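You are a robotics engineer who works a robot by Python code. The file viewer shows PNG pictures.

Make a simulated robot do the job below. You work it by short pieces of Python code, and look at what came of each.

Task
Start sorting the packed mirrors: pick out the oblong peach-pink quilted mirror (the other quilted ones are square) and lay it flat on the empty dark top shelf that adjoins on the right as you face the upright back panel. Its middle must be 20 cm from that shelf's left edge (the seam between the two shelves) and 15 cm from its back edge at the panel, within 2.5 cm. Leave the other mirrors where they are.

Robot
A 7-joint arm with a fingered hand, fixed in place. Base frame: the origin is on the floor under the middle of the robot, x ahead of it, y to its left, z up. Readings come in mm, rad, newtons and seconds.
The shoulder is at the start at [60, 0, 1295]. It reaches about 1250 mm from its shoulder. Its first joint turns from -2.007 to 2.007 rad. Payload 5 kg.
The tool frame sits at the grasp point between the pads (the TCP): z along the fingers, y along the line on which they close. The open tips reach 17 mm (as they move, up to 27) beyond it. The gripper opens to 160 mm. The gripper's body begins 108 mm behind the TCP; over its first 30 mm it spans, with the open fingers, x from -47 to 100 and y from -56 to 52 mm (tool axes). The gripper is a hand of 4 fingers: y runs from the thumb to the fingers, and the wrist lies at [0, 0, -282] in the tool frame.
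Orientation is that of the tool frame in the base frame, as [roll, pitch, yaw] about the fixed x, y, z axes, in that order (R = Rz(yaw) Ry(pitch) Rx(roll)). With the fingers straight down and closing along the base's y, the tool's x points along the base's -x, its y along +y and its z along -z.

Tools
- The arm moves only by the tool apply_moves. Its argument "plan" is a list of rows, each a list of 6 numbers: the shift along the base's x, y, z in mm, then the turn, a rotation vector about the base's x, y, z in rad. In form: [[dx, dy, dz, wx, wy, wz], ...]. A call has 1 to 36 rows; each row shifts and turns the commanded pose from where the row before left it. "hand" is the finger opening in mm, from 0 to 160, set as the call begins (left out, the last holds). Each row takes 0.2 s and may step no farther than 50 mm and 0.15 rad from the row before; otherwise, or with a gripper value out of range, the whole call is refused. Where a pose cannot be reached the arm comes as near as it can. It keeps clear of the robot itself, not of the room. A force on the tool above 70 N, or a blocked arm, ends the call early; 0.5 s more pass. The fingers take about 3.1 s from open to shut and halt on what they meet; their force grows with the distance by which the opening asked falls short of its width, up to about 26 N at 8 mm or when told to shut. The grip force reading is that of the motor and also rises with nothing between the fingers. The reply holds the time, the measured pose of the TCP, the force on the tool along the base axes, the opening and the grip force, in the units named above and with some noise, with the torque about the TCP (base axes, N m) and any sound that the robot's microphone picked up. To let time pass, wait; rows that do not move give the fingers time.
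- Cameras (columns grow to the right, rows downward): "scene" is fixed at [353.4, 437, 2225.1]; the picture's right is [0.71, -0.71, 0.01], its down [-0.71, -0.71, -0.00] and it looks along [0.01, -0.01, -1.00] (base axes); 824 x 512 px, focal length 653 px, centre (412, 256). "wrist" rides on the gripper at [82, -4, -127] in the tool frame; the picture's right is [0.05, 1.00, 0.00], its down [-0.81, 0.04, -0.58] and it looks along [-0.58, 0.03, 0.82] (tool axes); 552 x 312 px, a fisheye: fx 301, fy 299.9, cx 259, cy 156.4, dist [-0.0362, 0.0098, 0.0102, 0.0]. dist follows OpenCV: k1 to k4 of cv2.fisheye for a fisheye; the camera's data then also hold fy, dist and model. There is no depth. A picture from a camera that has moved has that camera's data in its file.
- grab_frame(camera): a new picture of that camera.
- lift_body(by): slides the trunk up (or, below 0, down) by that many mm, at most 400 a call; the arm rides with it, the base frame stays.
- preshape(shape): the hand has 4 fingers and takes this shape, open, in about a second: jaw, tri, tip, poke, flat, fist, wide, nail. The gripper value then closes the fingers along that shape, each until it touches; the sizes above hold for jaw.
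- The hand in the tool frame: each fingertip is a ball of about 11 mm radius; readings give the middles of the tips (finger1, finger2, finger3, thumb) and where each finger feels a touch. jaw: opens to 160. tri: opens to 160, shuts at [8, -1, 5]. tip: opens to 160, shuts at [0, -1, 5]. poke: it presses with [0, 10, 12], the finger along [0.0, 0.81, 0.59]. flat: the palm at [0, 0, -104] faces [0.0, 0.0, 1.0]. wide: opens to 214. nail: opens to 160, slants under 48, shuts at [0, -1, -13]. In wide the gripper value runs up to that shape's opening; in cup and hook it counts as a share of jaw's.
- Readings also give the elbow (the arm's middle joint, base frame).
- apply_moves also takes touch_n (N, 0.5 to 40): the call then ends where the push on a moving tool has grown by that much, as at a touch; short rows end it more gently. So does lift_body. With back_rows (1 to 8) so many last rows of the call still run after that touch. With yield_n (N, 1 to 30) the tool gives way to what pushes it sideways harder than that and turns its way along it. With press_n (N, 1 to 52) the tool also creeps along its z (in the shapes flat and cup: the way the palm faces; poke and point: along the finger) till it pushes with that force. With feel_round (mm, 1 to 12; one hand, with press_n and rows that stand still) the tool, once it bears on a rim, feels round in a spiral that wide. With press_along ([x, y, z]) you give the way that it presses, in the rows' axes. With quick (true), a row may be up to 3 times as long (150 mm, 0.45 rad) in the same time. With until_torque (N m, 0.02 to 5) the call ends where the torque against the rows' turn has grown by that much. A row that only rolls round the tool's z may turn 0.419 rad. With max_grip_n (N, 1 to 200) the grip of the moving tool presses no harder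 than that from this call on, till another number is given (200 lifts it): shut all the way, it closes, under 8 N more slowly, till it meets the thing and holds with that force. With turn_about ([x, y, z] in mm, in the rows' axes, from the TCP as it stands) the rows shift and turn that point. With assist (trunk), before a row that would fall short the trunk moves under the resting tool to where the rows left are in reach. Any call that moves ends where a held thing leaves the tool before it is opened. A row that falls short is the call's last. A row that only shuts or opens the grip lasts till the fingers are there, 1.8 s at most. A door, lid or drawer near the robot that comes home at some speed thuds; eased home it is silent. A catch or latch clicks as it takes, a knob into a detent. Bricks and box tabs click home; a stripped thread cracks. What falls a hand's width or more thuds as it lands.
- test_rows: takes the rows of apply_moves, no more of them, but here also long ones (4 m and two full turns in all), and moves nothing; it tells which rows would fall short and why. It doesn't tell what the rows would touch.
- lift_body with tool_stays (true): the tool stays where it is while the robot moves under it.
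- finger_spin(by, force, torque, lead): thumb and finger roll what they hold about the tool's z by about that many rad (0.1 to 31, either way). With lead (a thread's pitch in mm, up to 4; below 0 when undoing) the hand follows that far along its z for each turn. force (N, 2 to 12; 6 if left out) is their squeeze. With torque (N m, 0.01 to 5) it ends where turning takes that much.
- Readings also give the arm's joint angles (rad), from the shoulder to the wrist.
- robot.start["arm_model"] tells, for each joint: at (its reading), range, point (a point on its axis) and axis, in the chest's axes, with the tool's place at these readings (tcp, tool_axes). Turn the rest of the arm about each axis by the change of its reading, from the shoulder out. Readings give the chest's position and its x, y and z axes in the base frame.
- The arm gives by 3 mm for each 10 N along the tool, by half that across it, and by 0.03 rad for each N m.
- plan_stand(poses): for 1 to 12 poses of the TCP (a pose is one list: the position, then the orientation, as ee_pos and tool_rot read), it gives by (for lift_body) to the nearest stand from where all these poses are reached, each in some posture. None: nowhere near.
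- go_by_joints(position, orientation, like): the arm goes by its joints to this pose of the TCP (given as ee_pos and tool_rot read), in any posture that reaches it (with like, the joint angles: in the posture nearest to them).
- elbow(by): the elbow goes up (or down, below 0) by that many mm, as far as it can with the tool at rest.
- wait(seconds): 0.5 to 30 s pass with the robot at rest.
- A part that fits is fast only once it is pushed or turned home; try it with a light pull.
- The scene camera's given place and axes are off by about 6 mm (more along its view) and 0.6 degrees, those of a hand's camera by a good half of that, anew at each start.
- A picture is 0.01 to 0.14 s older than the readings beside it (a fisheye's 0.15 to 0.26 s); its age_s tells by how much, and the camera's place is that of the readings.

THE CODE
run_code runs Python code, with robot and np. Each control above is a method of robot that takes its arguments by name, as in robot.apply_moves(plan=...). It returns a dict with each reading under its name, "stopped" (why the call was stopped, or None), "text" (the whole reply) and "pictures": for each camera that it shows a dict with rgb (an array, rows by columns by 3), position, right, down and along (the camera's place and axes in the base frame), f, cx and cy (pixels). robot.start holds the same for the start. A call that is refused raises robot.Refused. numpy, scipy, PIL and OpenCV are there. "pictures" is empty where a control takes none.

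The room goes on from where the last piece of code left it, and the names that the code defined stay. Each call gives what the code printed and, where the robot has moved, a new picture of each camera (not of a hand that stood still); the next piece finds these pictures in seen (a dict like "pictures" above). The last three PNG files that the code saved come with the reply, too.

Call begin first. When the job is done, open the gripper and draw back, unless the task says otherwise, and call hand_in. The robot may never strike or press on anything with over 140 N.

Request:
begin()

```text
The code runs in /workdir/runs/start0.
time: 0.0
ee_pos: [-107.6, 657.2, 1229.2]
tool_rot: [3.142, 0.0, -3.141]
contact_force: [0.2, 0.1, 0.5]
moment: [-0.01, 0.01, -0.01]
opening: 160.1
grip_force: 0.0
shape: jaw
fingertips: [[30.9, 89.3, 7.3], [0.0, 89.7, 6.9], [-29.4, 90.2, 6.7], [0.6, -91.8, 4.6]]
joint angles: [-1.491, 0.504, 0.447, 1.663, -0.248, 1.03, 0.445]
elbow: [61.9, 276.5, 1709.7]
trunk travel left (down, up): [-650.0, 340.0]
chest position: [0.4, 1.2, 1293.9]
chest axes: [[1.0, 0.0004, 0.0], [-0.0004, 1.0, -0.0003], [0.0, 0.0003, 1.0]]
at 0 s; pictures: scene, wrist
```

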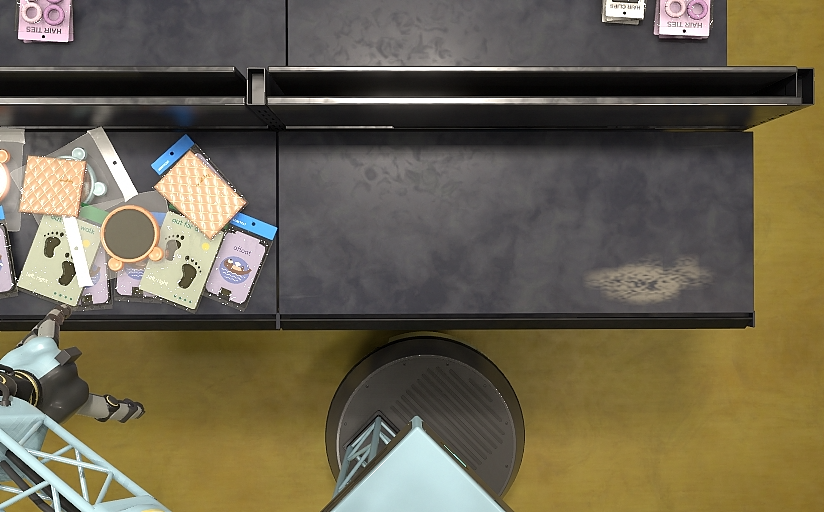

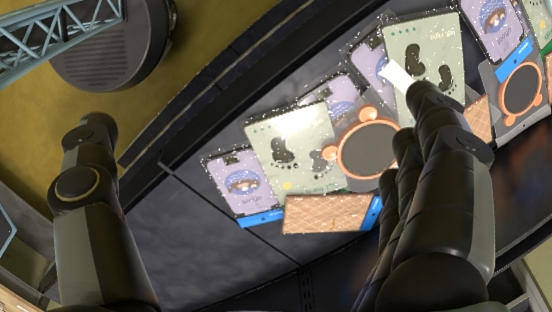

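```python
import cv2, json
from PIL import Image
s=robot.start
for k,v in s.items():
    if k=='pictures':
        for c,p in v.items():
            print(c,{kk:(vv if kk!='rgb' else vv.shape) for kk,vv in p.items()})
    else: print(k,v)
def crop(img,x0,y0,x1,y1,sc,name):
    im=cv2.resize(np.ascontiguousarray(img[y0:y1,x0:x1]),None,fx=sc,fy=sc,interpolation=cv2.INTER_CUBIC)
    Image.fromarray(im).save(name)
crop(s['pictures']['scene']['rgb'],0,90,320,340,4,'a.png')
crop(s['pictures']['wrist']['rgb'],150,0,552,312,3,'b.png')
```

```text
stopped None
text time: 0.0
ee_pos: [-107.6, 657.2, 1229.2]
tool_rot: [3.142, 0.0, -3.141]
contact_force: [0.2, 0.1, 0.5]
moment: [-0.01, 0.01, -0.01]
opening: 160.1
grip_force: 0.0
shape: jaw
fingertips: [[30.9, 89.3, 7.3], [0.0, 89.7, 6.9], [-29.4, 90.2, 6.7], [0.6, -91.8, 4.6]]
joint angles: [-1.491, 0.504, 0.447, 1.663, -0.248, 1.03, 0.445]
elbow: [61.9, 276.5, 1709.7]
trunk travel left (down, up): [-650.0, 340.0]
chest position: [0.4, 1.2, 1293.9]
chest axes: [[1.0, 0.0004, 0.0], [-0.0004, 1.0, -0.0003], [0.0, 0.0003, 1.0]]
time 0.0
ee_pos [-107.6, 657.2, 1229.2]
tool_rot [3.142, 0.0, -3.141]
contact_force [0.2, 0.1, 0.5]
moment [-0.01, 0.01, -0.01]
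opening 160.1
grip_force 0.0
shape jaw
fingertips [[30.9, 89.3, 7.3], [0.0, 89.7, 6.9], [-29.4, 90.2, 6.7], [0.6, -91.8, 4.6]]
joint angles [-1.491, 0.504, 0.447, 1.663, -0.248, 1.03, 0.445]
elbow [61.9, 276.5, 1709.7]
trunk travel left (down, up) [-650.0, 340.0]
chest position [0.4, 1.2, 1293.9]
chest axes [[1.0, 0.0004, 0.0], [-0.0004, 1.0, -0.0003], [0.0, 0.0003, 1.0]]
scene {'position': array([ 353.4,  437. , 2225.1]), 'right': array([ 0.7073, -0.7068,  0.0112]), 'down': array([-0.7068, -0.7074, -0.0024]), 'along': array([ 0.0096, -0.0063, -0.9999]), 'f': 653.1, 'cx': 412.0, 'cy': 256.0, 'age_s': 0.112, 'rgb': (512, 824, 3)}
wrist {'position': array([-187.9,  652.3, 1357.9]), 'right': array([-0.0513,  0.9987, -0.0016]), 'down': array([0.8151, 0.0428, 0.5778]), 'along': array([ 0.5771,  0.0283, -0.8162]), 'f': 301.0, 'cx': 259.0, 'cy': 156.4, 'fy': 299.9, 'dist': array([-0.0362,  0.0098,  0.0102,  0.    ]), 'model': 'fisheye', 'age_s': 0.219, 'rgb': (312, 552, 3)}
arm_model {'at': [-1.49121, 0.5051, 0.44628, 1.6633, -0.24696, 1.02905, 0.44576], 'range': [[-1.95477, 1.95477], [-0.31416, 2.70526], [-2.56563, 2.56563], [0.03491, 2.56563], [-2.86234, 2.86234], [-2.00713, 2.00713], [-3.00197, 3.00197]], 'point': [[60.0, -0.4, -99.9], [60.0, -0.4, 0.1], [65.8, 71.8, 131.2], [63.4, 275.7, 418.2], [9.1, 413.7, 378.1], [-106.7, 656.1, 216.7], [-106.7, 656.1, 146.7]], 'axis': [[0.0, 0.0003, -1.0], [-0.9968, 0.0795, 0.0], [0.0385, 0.4821, 0.8753], [-0.9292, -0.3049, 0.2087], [-0.3694, 0.7733, -0.5152], [-0.9021, -0.4315, -0.0009], [0.0006, 0.0008, -1.0]], 'slides': [False, False, False, False, False, False, False], 'tcp': [-106.5, 656.3, -65.1], 'tool_axes': [[-1.0, -0.0004, -0.0006], [-0.0004, 1.0, 0.0008], [0.0006, 0.0008, -1.0]]}
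at 0 s; pictures: a.png, b.png
```

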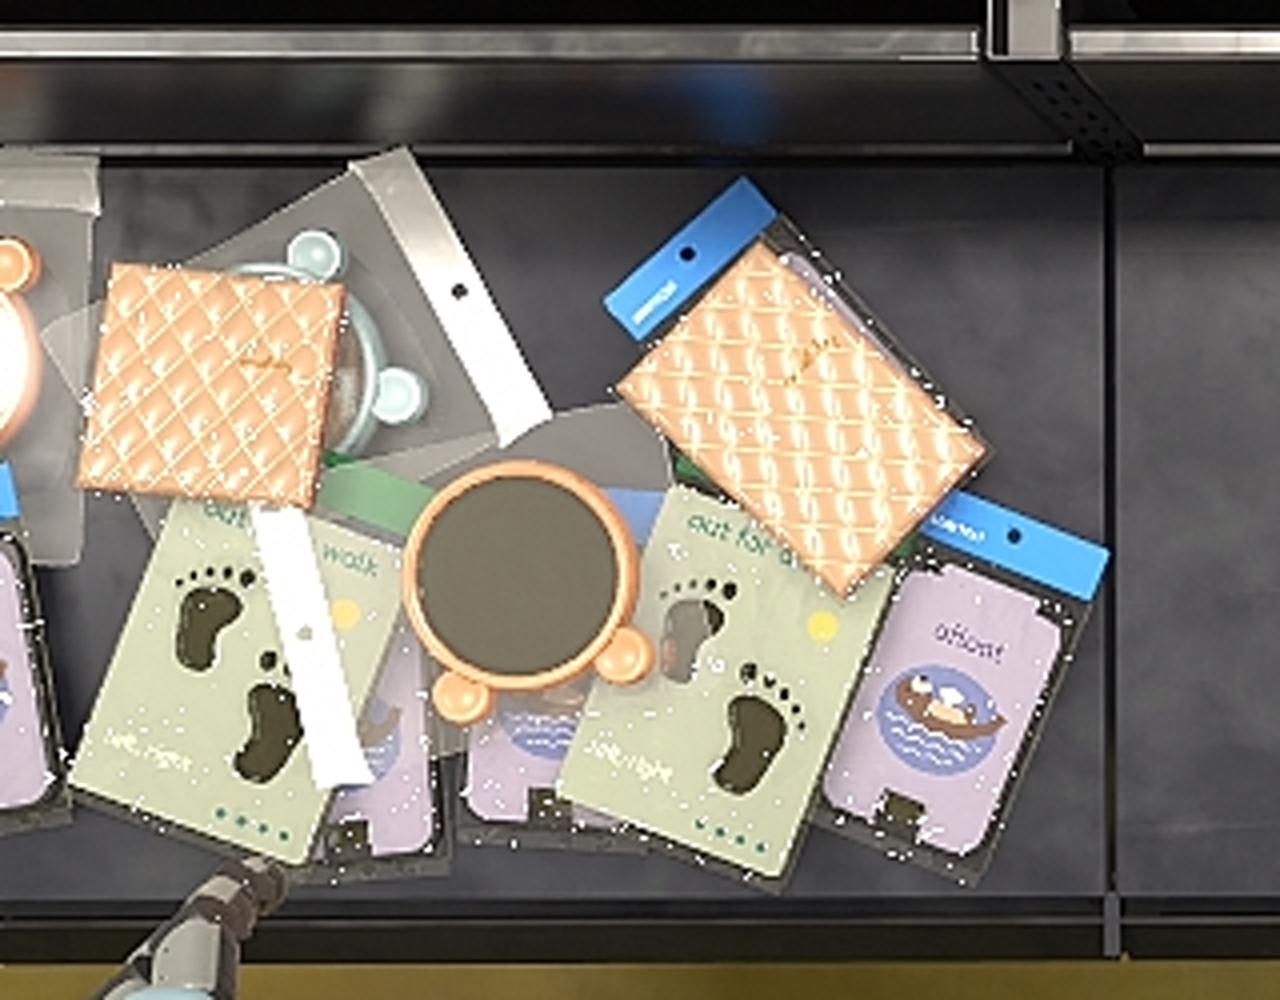

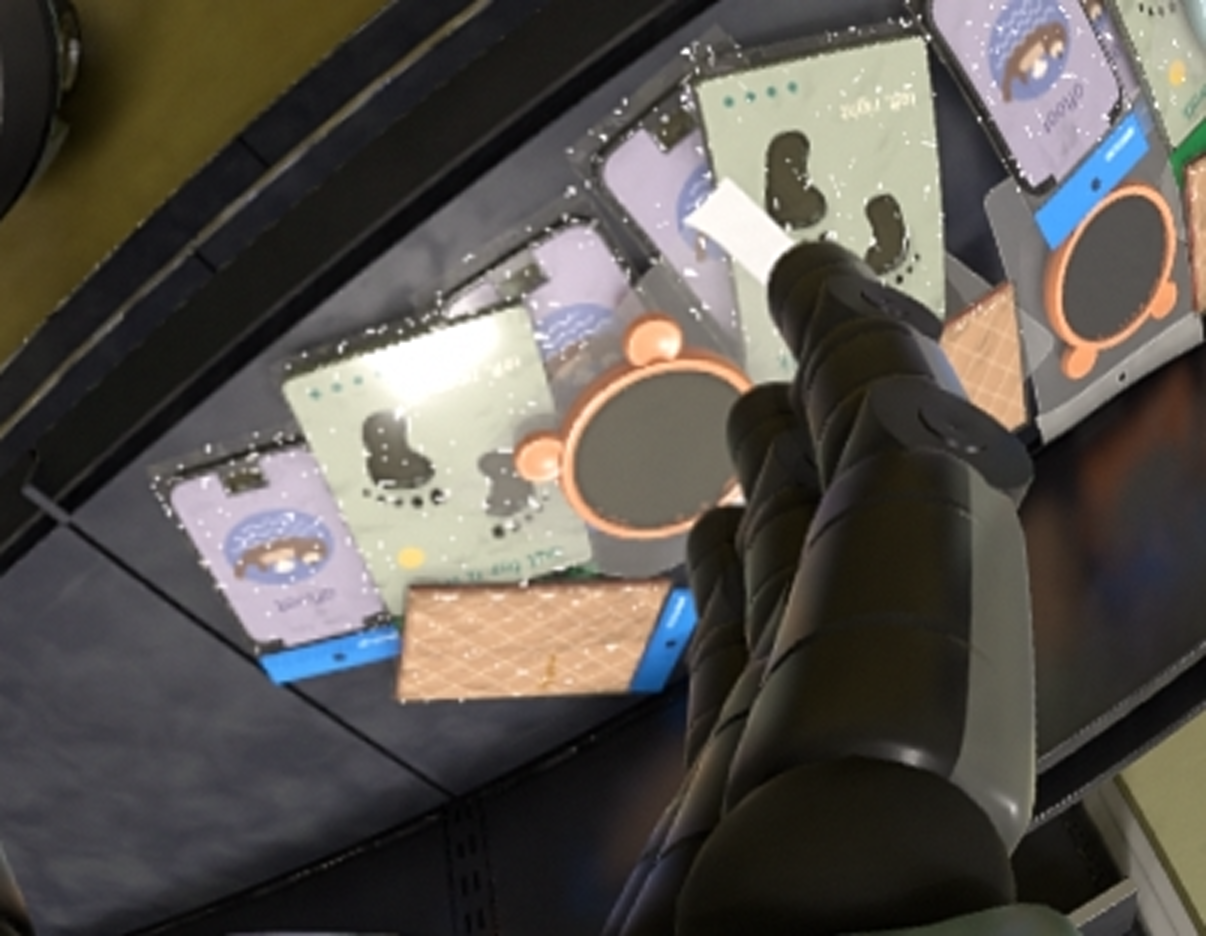

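```python
from scipy.spatial.transform import Rotation as Rot
def ray(p,u,v):
    if 'dist' in p and p.get('model')=='fisheye':
        K=np.array([[p['f'],0,p['cx']],[0,p['fy'],p['cy']],[0,0,1.]])
        xd=(u-p['cx'])/p['f']; yd=(v-p['cy'])/p['fy']
        td=np.hypot(xd,yd); t=td; k=p['dist']
        for _ in range(30):
            t=td/(1+k[0]*t**2+k[1]*t**4+k[2]*t**6+k[3]*t**8)
        d=np.array([np.sin(t)*xd/max(td,1e-9),np.sin(t)*yd/max(td,1e-9),np.cos(t)])
    else:
        d=np.array([(u-p['cx'])/p['f'],(v-p['cy'])/p['f'],1.])
    d=d[0]*np.array(p['right'])+d[1]*np.array(p['down'])+d[2]*np.array(p['along'])
    return np.array(p['position'],float),d/np.linalg.norm(d)
def proj(p,X):
    d=np.array(X,float)-p['position']
    x,y,z=d@p['right'],d@p['down'],d@p['along']
    if p.get('model')=='fisheye':
        r=np.hypot(x,y); t=np.arctan2(r,z);k=p['dist']
        td=t*(1+k[0]*t**2+k[1]*t**4+k[2]*t**6+k[3]*t**8)
        return np.array([p['cx']+p['f']*td*x/r,p['cy']+p['fy']*td*y/r])
    return np.array([p['cx']+p['f']*x/z,p['cy']+p['f']*y/z])
def onz(p,u,v,z):
    o,d=ray(p,u,v); return o+d*(z-o[2])/d[2]
def tri(obs):
    A=np.zeros((3,3));b=np.zeros(3);rs=[ray(*o) for o in obs]
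    for o,d in rs:
        M=np.eye(3)-np.outer(d,d);A+=M;b+=M@o
    X=np.linalg.solve(A,b)
    return X,[round(float(np.linalg.norm(np.cross(X-o,d))),1) for o,d in rs]
np.set_printoptions(precision=1,suppress=True)
S0=s['pictures']['scene'];W0=s['pictures']['wrist']
sc=lambda x,y:(S0,(x+.5)/4-.5,90+(y+.5)/4-.5)
wr=lambda x,y:(W0,150+(x+.5)/3-.5,(y+.5)/3-.5)
pts={'mA(left)':(sc(617,387),wr(672,582)),'mB(top)':(sc(760,241),wr(630,692)),'mC(right)':(sc(986,453),wr(398,699)),'mD(bottom)':(sc(843,597),wr(408,586)),
'seamback':(sc(1109,165),wr(452,797)),'seamfront':(sc(1112,897),wr(68,520)),'hole':(sc(1014,536),wr(339,657)),'sun':(sc(822,626),wr(411,558)),'hole2':(sc(687,254),wr(675,641))}
for k,v in pts.items(): print(k,*tri(v))
```

```text
mA(left) [ 119.2  856.  1015.6] [0.8, 0.8]
mB(top) [ 213.   858.3 1013.6] [0.5, 0.5]
mC(right) [ 217.5  714.6 1014.9] [0.9, 0.9]
mD(bottom) [ 124.4  711.6 1017.4] [2.7, 2.7]
seamback [351.9 771.6 995.7] [3.3, 3.3]
seamfront [109.2 529.7 994.5] [1.2, 1.2]
hole [ 197.6  680.  1000.9] [2.1, 2.1]
sun [ 107.5  710.6 1014.4] [1.8, 1.8]
hole2 [182.9 883.2 999. ] [0.3, 0.3]
at 0 s; pictures: none, as the robot has not moved
```

```python
def Rof(r): return Rot.from_euler('xyz',r['tool_rot'])
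last=s
cmdP=np.array(s['ee_pos'],float); cmdR=Rot.from_euler('xyz',[np.pi,0,np.pi])
def Rdown(yawdeg): return Rot.from_euler('z',yawdeg,degrees=True)*Rot.from_euler('xyz',[np.pi,0,np.pi])
def brief(r):
    for k in ['stopped','time','ee_pos','tool_rot','contact_force','moment','opening','grip_force','fingertips','joint angles','elbow']:
        if k in r: print(k,r[k],end=' | ')
    for l in r['text'].split('\n'):
        if any(w in l.lower() for w in ['touch','sound','short','heard']): print('\n>>',l,end='')
    print()
def rows(P,R=None,step=30,astep=0.1):
    P0=np.array(last['ee_pos'],float);R0=Rof(last)
    d=np.array(P,float)-P0
    w=(R*R0.inv()).as_rotvec() if R is not None else np.zeros(3)
    n=int(max(1,np.ceil(np.linalg.norm(d)/step),np.ceil(np.linalg.norm(w)/astep)))
    return [list(map(float,np.r_[d/n,w/n]))]*n
def go(P,R=None,step=30,astep=0.1,still=0,**kw):
    global last
    r=robot.apply_moves(plan=rows(P,R,step,astep)+[[0]*6]*still,**kw); last=r; brief(r); return r
def snap(cam='wrist'):
    return robot.grab_frame(camera=cam)['pictures'][cam]
print(robot.test_rows(plan=rows([90,770,1130],Rdown(0)))['text'])
go([90,770,1130],Rdown(0),still=3)
W1=snap();S1=snap('scene')
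crop(W1['rgb'],100,0,452,312,3,'a.png')
```

```text
every row is in reach
fingertips at the last pose, as now bent (base frame): [[61.0, 859.0, 1124.0], [91.0, 859.0, 1124.0], [121.0, 859.0, 1124.0], [91.0, 677.0, 1127.0]]
stopped None | time 2.8 | ee_pos [91.5, 769.7, 1129.1] | tool_rot [3.142, 0.0, -3.139] | contact_force [-0.5, 0.7, -0.4] | moment [0.05, 0.01, -0.01] | opening 160.1 | grip_force 0.1 | fingertips [[30.7, 89.8, 5.7], [-0.3, 90.1, 5.4], [-30.2, 89.9, 6.3], [0.6, -91.8, 4.6]] | joint angles [-1.292, 0.763, 0.377, 1.442, -0.309, 0.995, 0.169] | elbow [147.4, 364.1, 1629.1] |
at 3 s; pictures: scene, wrist, a.png
```

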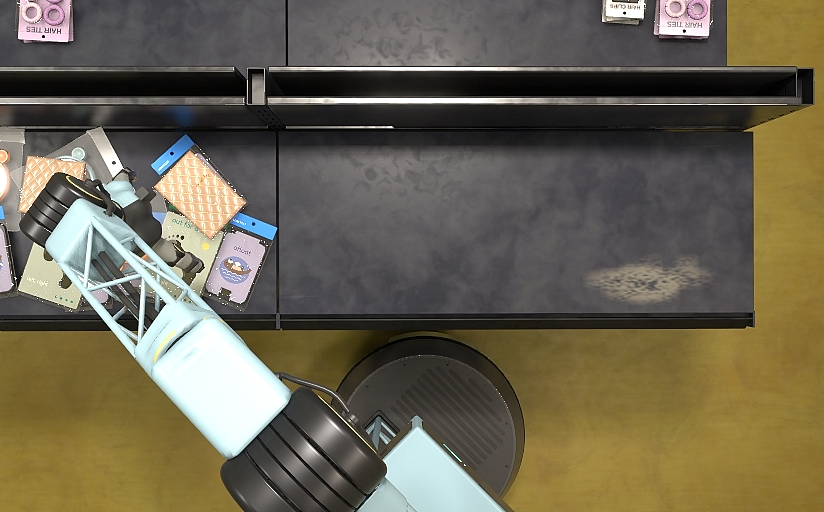

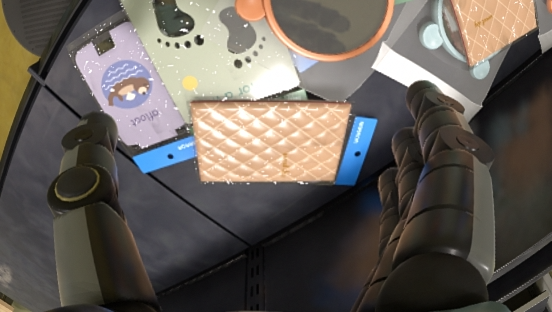

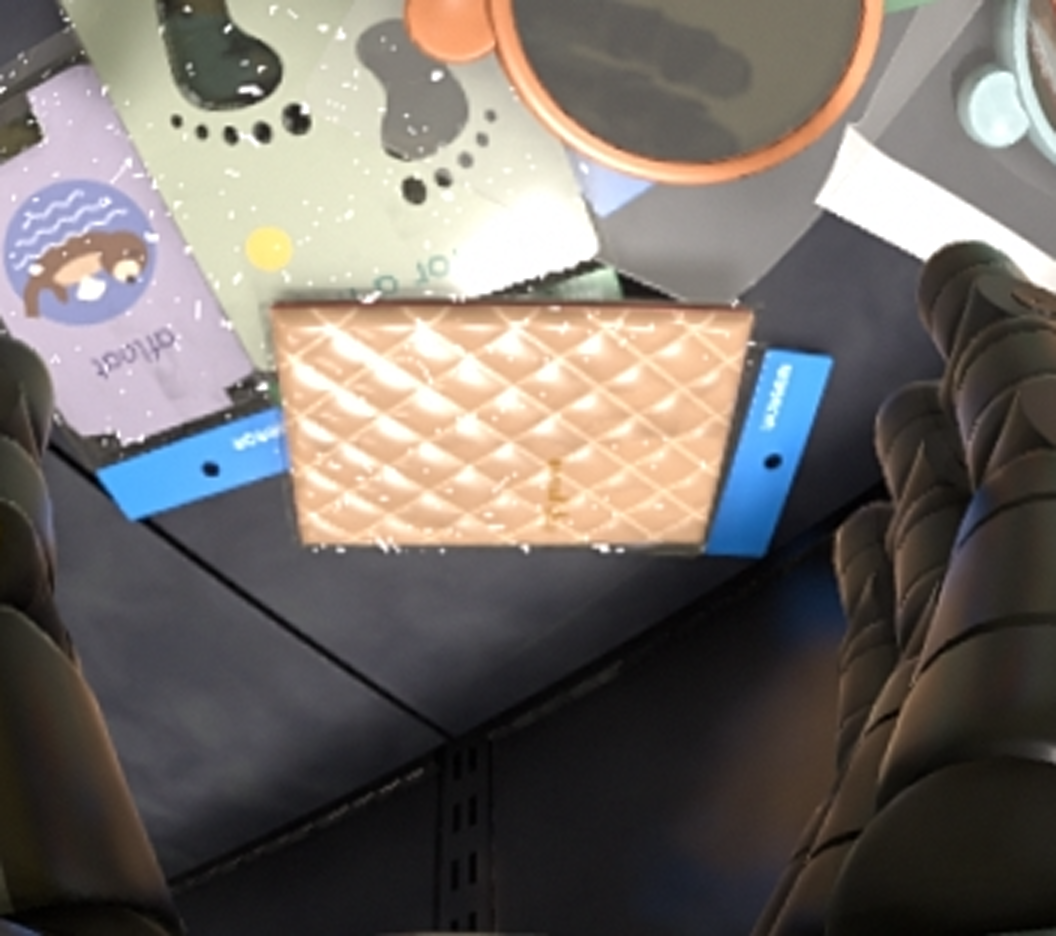

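```python
print(robot.test_rows(plan=rows([168,740,1120],Rdown(90)))['text'])
go([168,740,1120],Rdown(90),still=3)
W2=snap();S2=snap('scene')
crop(W2['rgb'],130,30,402,282,4,'a.png')
```

```text
every row is in reach
fingertips at the last pose, as now bent (base frame): [[78.0, 709.0, 1115.0], [78.0, 739.0, 1115.0], [78.0, 769.0, 1115.0], [260.0, 739.0, 1117.0]]
stopped None | time 7.0 | ee_pos [168.6, 738.3, 1120.3] | tool_rot [-3.142, 0.002, -1.571] | contact_force [0.2, -0.1, -0.8] | moment [0.0, -0.03, 0.04] | opening 160.1 | grip_force 0.0 | fingertips [[30.7, 89.8, 5.7], [-0.3, 90.1, 5.4], [-30.2, 89.9, 6.3], [0.6, -91.8, 4.6]] | joint angles [-0.963, 0.824, 0.724, 1.525, -0.604, 1.025, -1.293] | elbow [258.9, 332.2, 1609.7] |
at 7 s; pictures: scene, wrist, a.png
```

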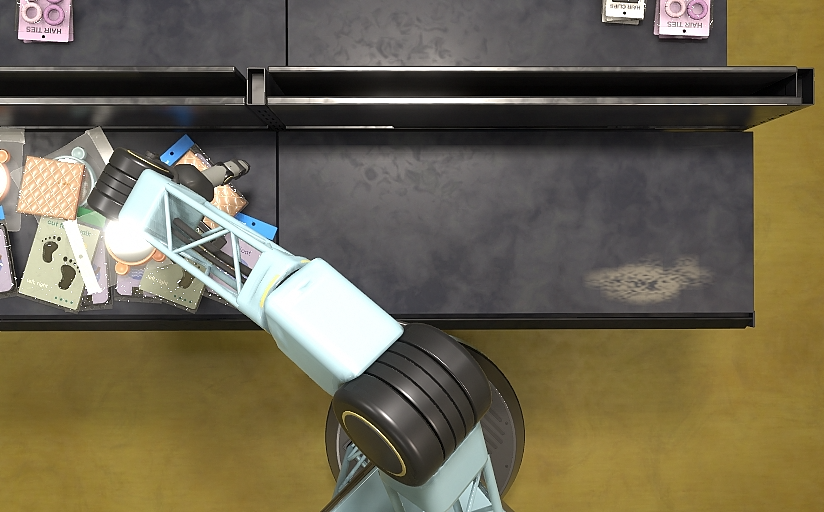

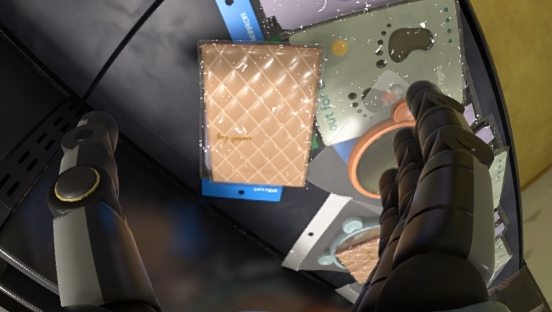

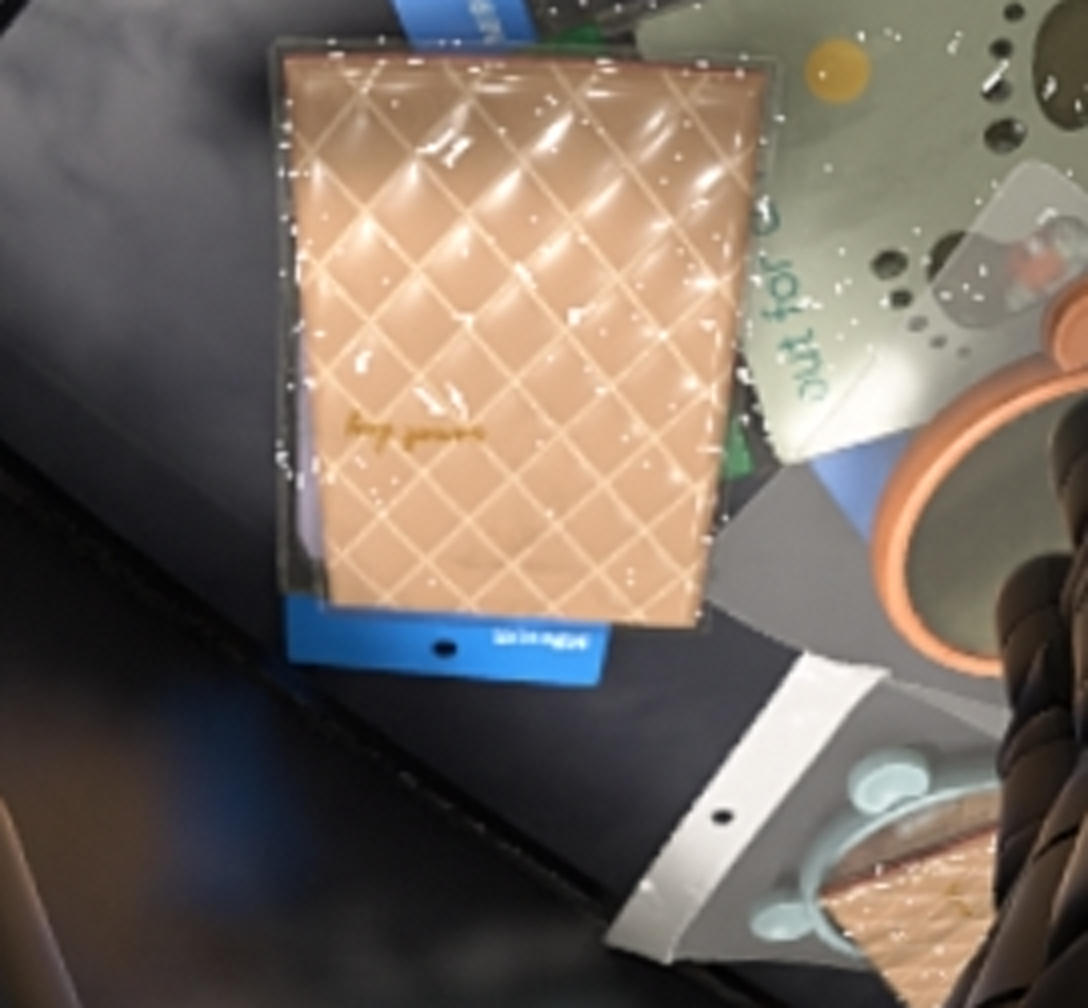

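```python
U=np.array([1,-1,0])/2**.5;V=np.array([1,1,0])/2**.5
Rv=Rot.from_rotvec(V*np.radians(28))*Rdown(135)
print(np.round(Rv.as_matrix()*100))
P=-290*U+650*V+np.array([0,0,1110])
print(robot.test_rows(plan=rows(P,Rv))['text'])
```

```text
[[ 62. -71. -33.]
 [-62. -71.  33.]
 [-47.   0. -88.]]
every row is in reach
fingertips at the last pose, as now bent (base frame): [[207.0, 584.0, 1092.0], [189.0, 603.0, 1106.0], [170.0, 622.0, 1120.0], [318.0, 731.0, 1107.0]]
at 7 s; pictures: scene, wrist
```

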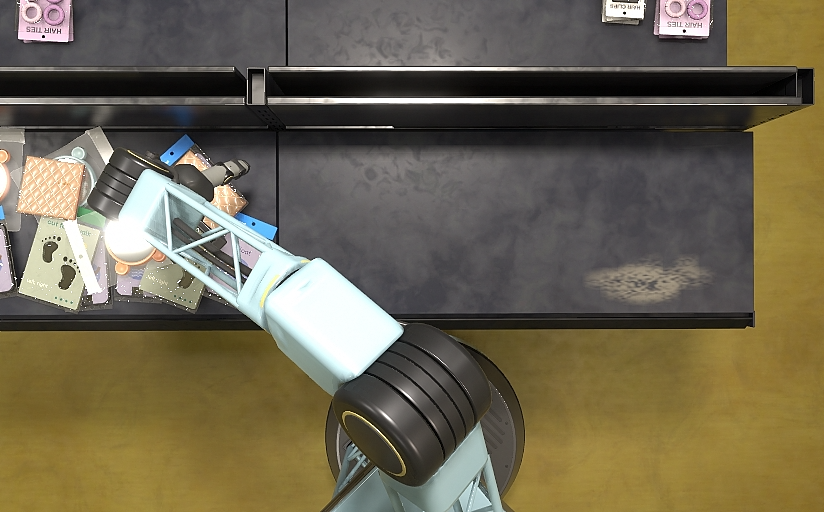

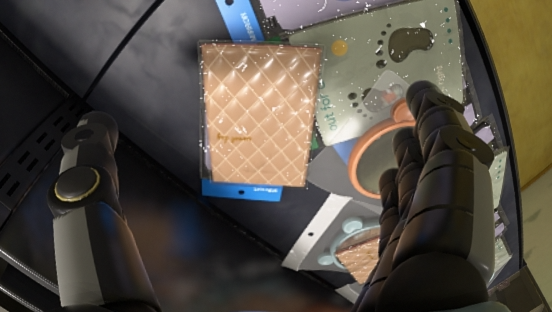

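```python
go(P,Rv,still=1)
go(-320*U+650*V+np.array([0,0,1065]),Rv,still=3,step=15)
W3=snap();S3=snap('scene')
print(W3['position'])
crop(W3['rgb'],130,10,402,242,4,'a.png')
```

```text
stopped None | time 9.7 | ee_pos [254.7, 664.0, 1110.4] | tool_rot [-3.138, 0.487, -0.787] | contact_force [-0.1, -0.1, 0.2] | moment [0.01, 0.01, 0.01] | opening 160.1 | grip_force 0.0 | fingertips [[30.7, 89.8, 5.7], [-0.3, 90.1, 5.4], [-30.2, 89.9, 6.3], [0.6, -91.8, 4.6]] | joint angles [-0.314, 0.967, 1.152, 1.866, -0.693, 0.646, -2.253] | elbow [449.4, 168.6, 1564.0] | 
stopped None | time 11.2 | ee_pos [233.2, 687.5, 1065.3] | tool_rot [3.139, 0.488, -0.783] | contact_force [0.4, -0.2, -0.3] | moment [-0.03, 0.0, 0.02] | opening 160.1 | grip_force 0.2 | fingertips [[30.7, 89.8, 5.7], [-0.3, 90.1, 5.4], [-30.2, 89.9, 6.3], [0.6, -91.8, 4.6]] | joint angles [-0.41, 1.014, 1.075, 1.838, -0.737, 0.586, -2.213] | elbow [444.2, 206.9, 1541.0] | 
[ 328.5  597.5 1140.6]
at 11 s; pictures: scene, wrist, a.png
```

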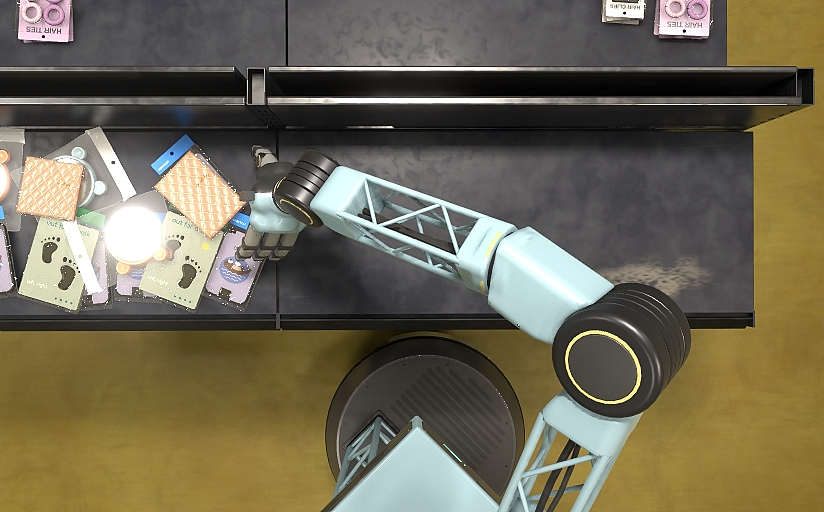

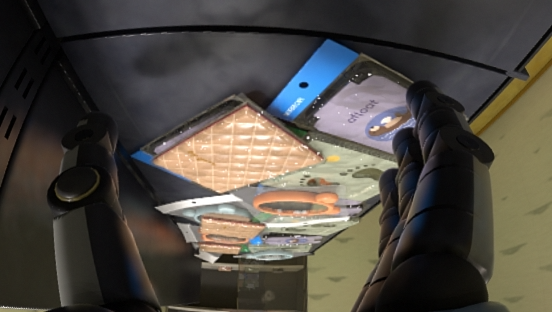

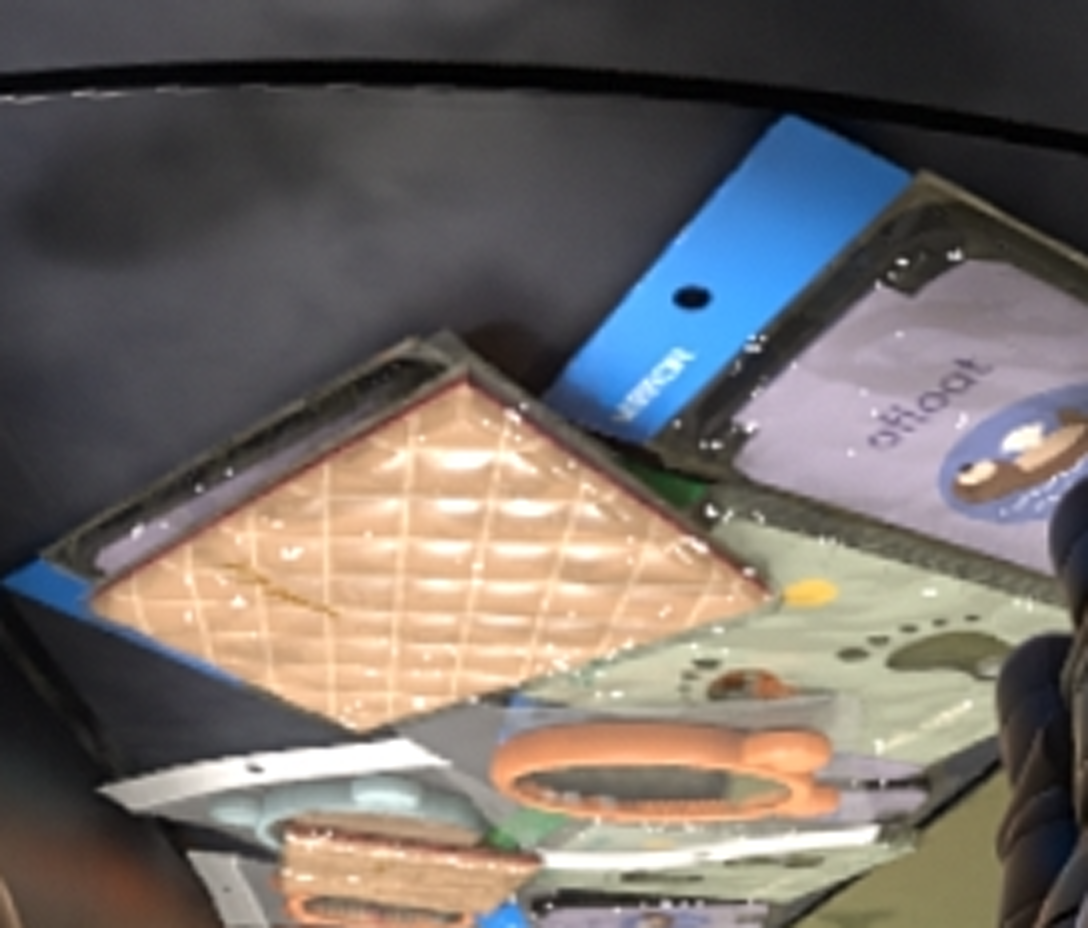

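```python
w1=lambda x,y:(W1,100+(x+.5)/3-.5,(y+.5)/3-.5)
w2=lambda x,y:(W2,130+(x+.5)/4-.5,30+(y+.5)/4-.5)
w3=lambda x,y:(W3,130+(x+.5)/4-.5,10+(y+.5)/4-.5)
pts={'A':[w1(753,311),w2(695,626),w3(356,731),sc(617,387)],
'B':[w1(703,543),w2(331,604),w3(90,607),sc(760,241)],
'C':[w1(303,543),w2(285,64),w3(466,381),sc(986,453)],
'D':[w1(274,309),w2(768,75),w3(773,600),sc(843,597)],
'sun':[w1(268,248),w2(837,71),w3(809,593),sc(822,626)],
'hole':[w1(210,468),w3(691,297),sc(1014,536)],
'hole2':[w1(772,461),w2(444,648),sc(687,254)],
'hdrR':[w1(766,555),w2(289,661),w3(4,583),sc(744,177)],
'greenTL':[w1(600,256),w2(785,464),sc(673,484)],
'whitehole':[w2(722,817),w3(255,768),sc(460,291)],
}
for k,v in pts.items(): print(k,*tri(v),'| wrist only',*tri(v[:-1]))
im=W3['rgb'].astype(float)/255
im=(255*im**0.6).astype(np.uint8)
crop(im,130,80,340,200,6,'a.png')
im=(255*(W2['rgb'].astype(float)/255)**0.7).astype(np.uint8)
crop(im,180,25,350,205,6,'b.png')
im=(255*(W1['rgb'].astype(float)/255)**1.0).astype(np.uint8)
crop(im,175,70,385,200,6,'c.png')
```

```text
A [ 117.8  854.1 1020.4] [3.0, 0.8, 2.3, 2.4] | wrist only [ 117.   853.5 1020.8] [2.4, 1.1, 2.4]
B [ 210.5  856.6 1014.8] [1.0, 1.0, 2.4, 3.1] | wrist only [ 209.4  855.1 1015.7] [0.8, 1.2, 0.7]
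C [ 215.7  714.7 1018.4] [2.0, 0.7, 1.2, 2.2] | wrist only [ 214.7  714.7 1018.9] [1.5, 0.9, 0.7]
D [ 122.8  711.9 1025.1] [2.3, 1.0, 1.5, 3.1] | wrist only [ 121.4  711.8 1025.2] [1.1, 1.1, 1.4]
sun [ 106.4  710.6 1018.1] [2.9, 0.5, 1.3, 2.1] | wrist only [ 105.6  710.4 1018.1] [2.1, 1.1, 1.7]
hole [ 195.7  680.6 1004.8] [3.1, 1.7, 2.7] | wrist only [ 193.6  680.6 1005. ] [1.9, 1.9]
hole2 [ 182.6  881.7 1000. ] [1.7, 0.6, 1.5] | wrist only [ 181.6  879.6 1001.9] [0.7, 0.7]
hdrR [ 224.8  887.4 1003.6] [0.8, 0.9, 3.0, 3.0] | wrist only [ 223.6  885.9 1004.6] [0.9, 1.7, 1.2]
greenTL [ 103.8  805.7 1015.8] [1.2, 1.4, 2.2] | wrist only [ 102.7  804.5 1017.6] [0.3, 0.3]
whitehole [  96.2  939.4 1011.7] [0.9, 1.6, 2.5] | wrist only [  95.3  938.4 1012. ] [0.3, 0.3]
at 11 s; pictures: a.png, b.png, c.png
```

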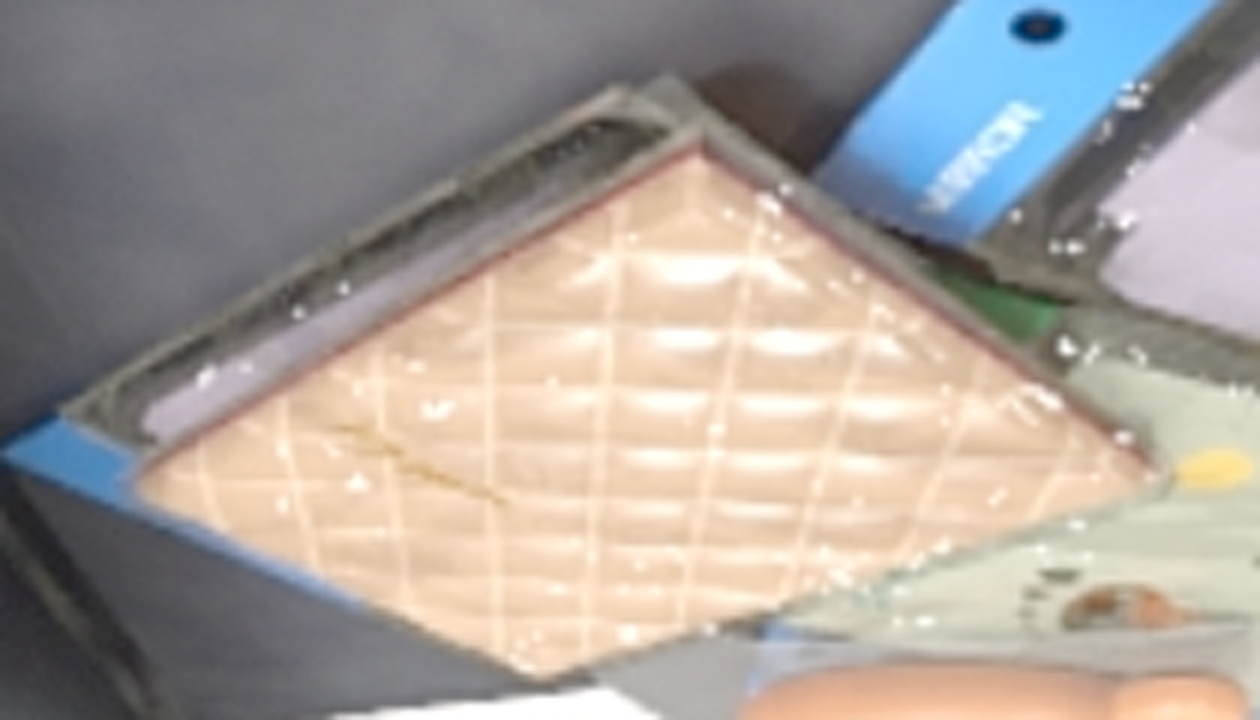

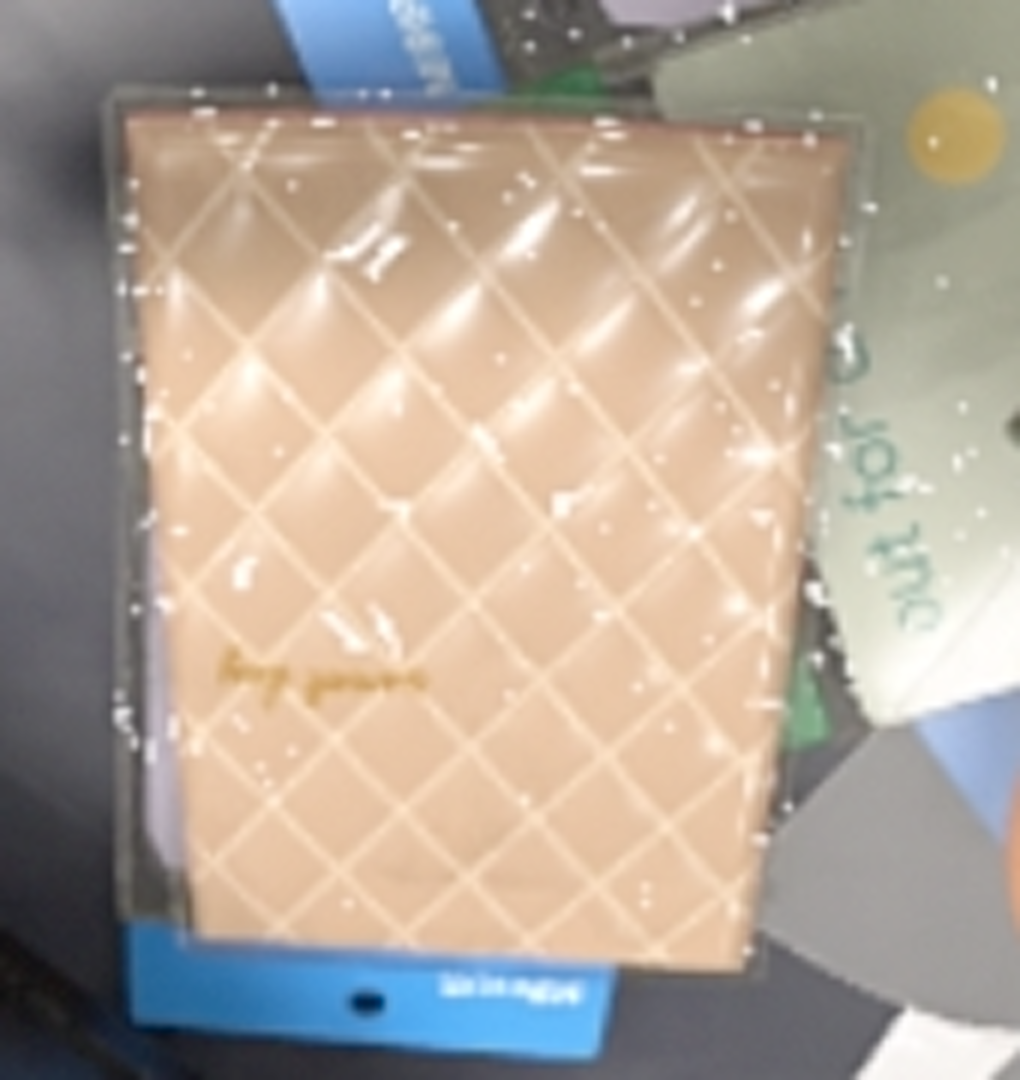

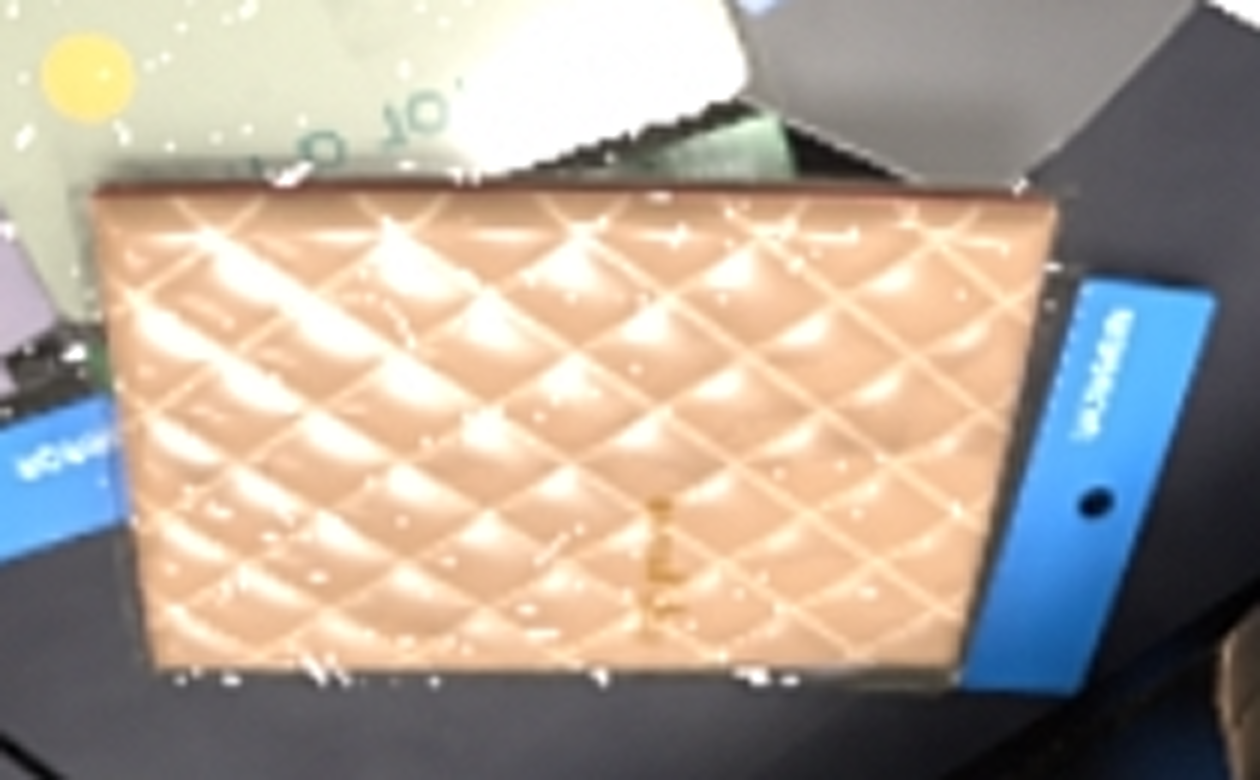

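```python
go(-280*U+640*V+np.array([0,0,1120]),Rv,step=20)
go(-120*U+620*V+np.array([0,0,1110]),Rdown(90),still=3)
W4=snap()
for h in [152,146,140,120,110,104,98,92]:
    r=robot.apply_moves(plan=[[0]*6]*3,hand=h); last=r
    print(h,r['opening'],r['fingertips'])
W5=snap()
crop((255*(W4['rgb']/255.)**0.6).astype(np.uint8),0,0,552,312,2.5,'a.png')
```

```text
stopped None | time 13.3 | ee_pos [254.5, 649.5, 1121.0] | tool_rot [3.141, 0.488, -0.785] | contact_force [0.0, -0.8, -0.1] | moment [0.0, 0.01, 0.03] | opening 160.1 | grip_force 0.1 | fingertips [[30.7, 89.8, 5.7], [-0.3, 90.1, 5.4], [-30.2, 89.9, 6.3], [0.6, -91.8, 4.6]] | joint angles [-0.279, 0.949, 1.178, 1.894, -0.681, 0.656, -2.258] | elbow [448.5, 150.5, 1567.9] | 
stopped None | time 16.1 | ee_pos [353.9, 524.2, 1108.8] | tool_rot [3.14, -0.001, -1.574] | contact_force [-0.3, 0.4, 0.0] | moment [-0.01, -0.04, 0.03] | opening 160.1 | grip_force 0.0 | fingertips [[30.7, 89.8, 5.7], [-0.3, 90.1, 5.4], [-30.2, 89.9, 6.3], [0.6, -91.8, 4.6]] | joint angles [-0.443, 0.63, 0.798, 1.955, -0.614, 0.817, -1.553] | elbow [336.2, 164.6, 1680.8] | 
152 152.2 [[30.3, 86.9, 5.7], [-0.4, 86.9, 5.3], [-29.9, 87.6, 7.2], [0.2, -87.0, 3.3]]
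146 144.0 [[30.3, 83.1, 6.1], [0.1, 82.8, 6.1], [-29.8, 83.1, 6.0], [0.4, -85.5, 4.1]]
140 138.7 [[29.9, 80.5, 5.0], [0.7, 80.3, 6.4], [-30.4, 80.7, 6.6], [-0.5, -81.6, 4.2]]
120 119.8 [[30.0, 71.3, 6.4], [-0.3, 70.6, 6.6], [-30.6, 70.6, 6.9], [-0.2, -73.3, 4.2]]
110 111.1 [[29.8, 65.9, 7.3], [1.1, 66.1, 7.3], [-30.2, 65.8, 5.5], [-0.4, -68.7, 3.9]]
104 104.5 [[30.0, 63.0, 6.4], [0.4, 63.0, 6.2], [-30.0, 63.2, 5.7], [-0.3, -64.5, 3.7]]
98 96.5 [[30.0, 60.2, 6.2], [0.7, 59.1, 6.2], [-29.6, 58.5, 6.4], [-0.4, -62.0, 3.4]]
92 91.6 [[30.2, 55.6, 5.8], [0.7, 55.9, 5.8], [-29.9, 56.4, 6.7], [-0.2, -57.8, 5.4]]
at 27 s; pictures: scene, wrist, a.png
```

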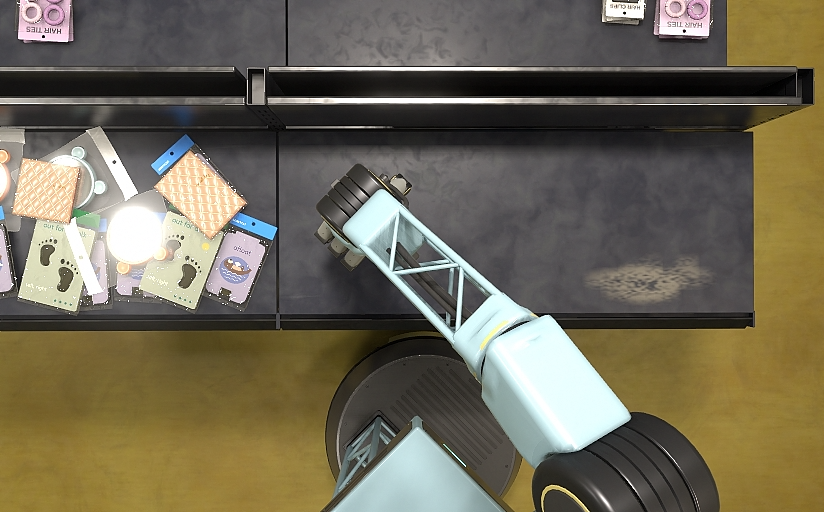

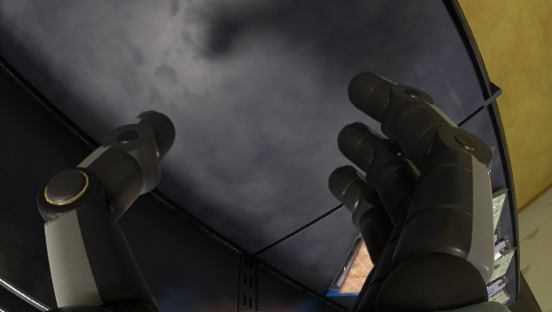

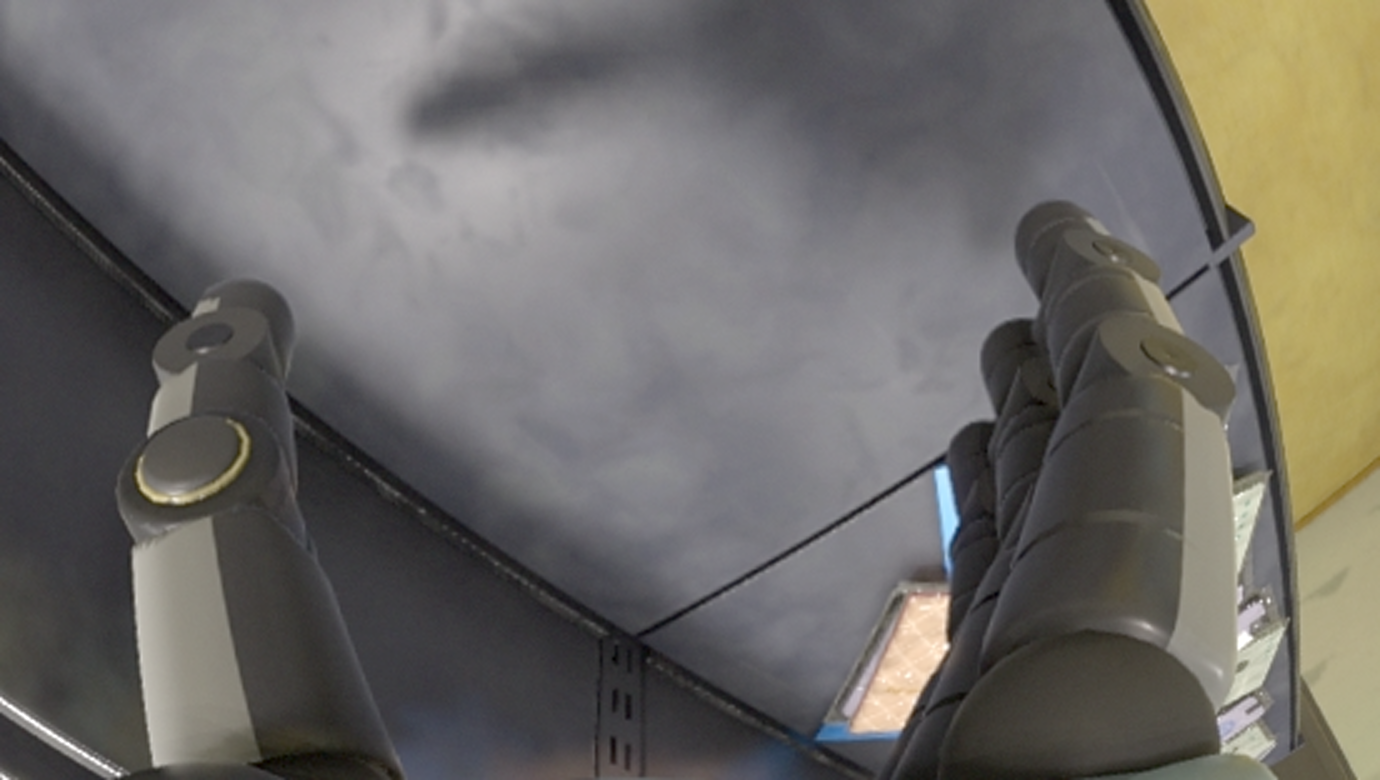

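```python
S4=seen['scene']
ims=[cv2.resize(np.ascontiguousarray(p['rgb'][120:320,0:290]),None,fx=2.4,fy=2.4,interpolation=cv2.INTER_CUBIC) for p in [S0,S2,S3,S4]]
for im in ims:
    for x in range(0,im.shape[1],48): im[:,x]=(im[:,x]*0.6+np.array([0,100,100])).astype(np.uint8)
    for y in range(0,im.shape[0],48): im[y]=(im[y]*0.6+np.array([0,100,100])).astype(np.uint8)
Image.fromarray(np.vstack([np.hstack(ims[:2]),np.hstack(ims[2:])])).save('a.png')
```

```text
at 27 s; pictures: a.png
```

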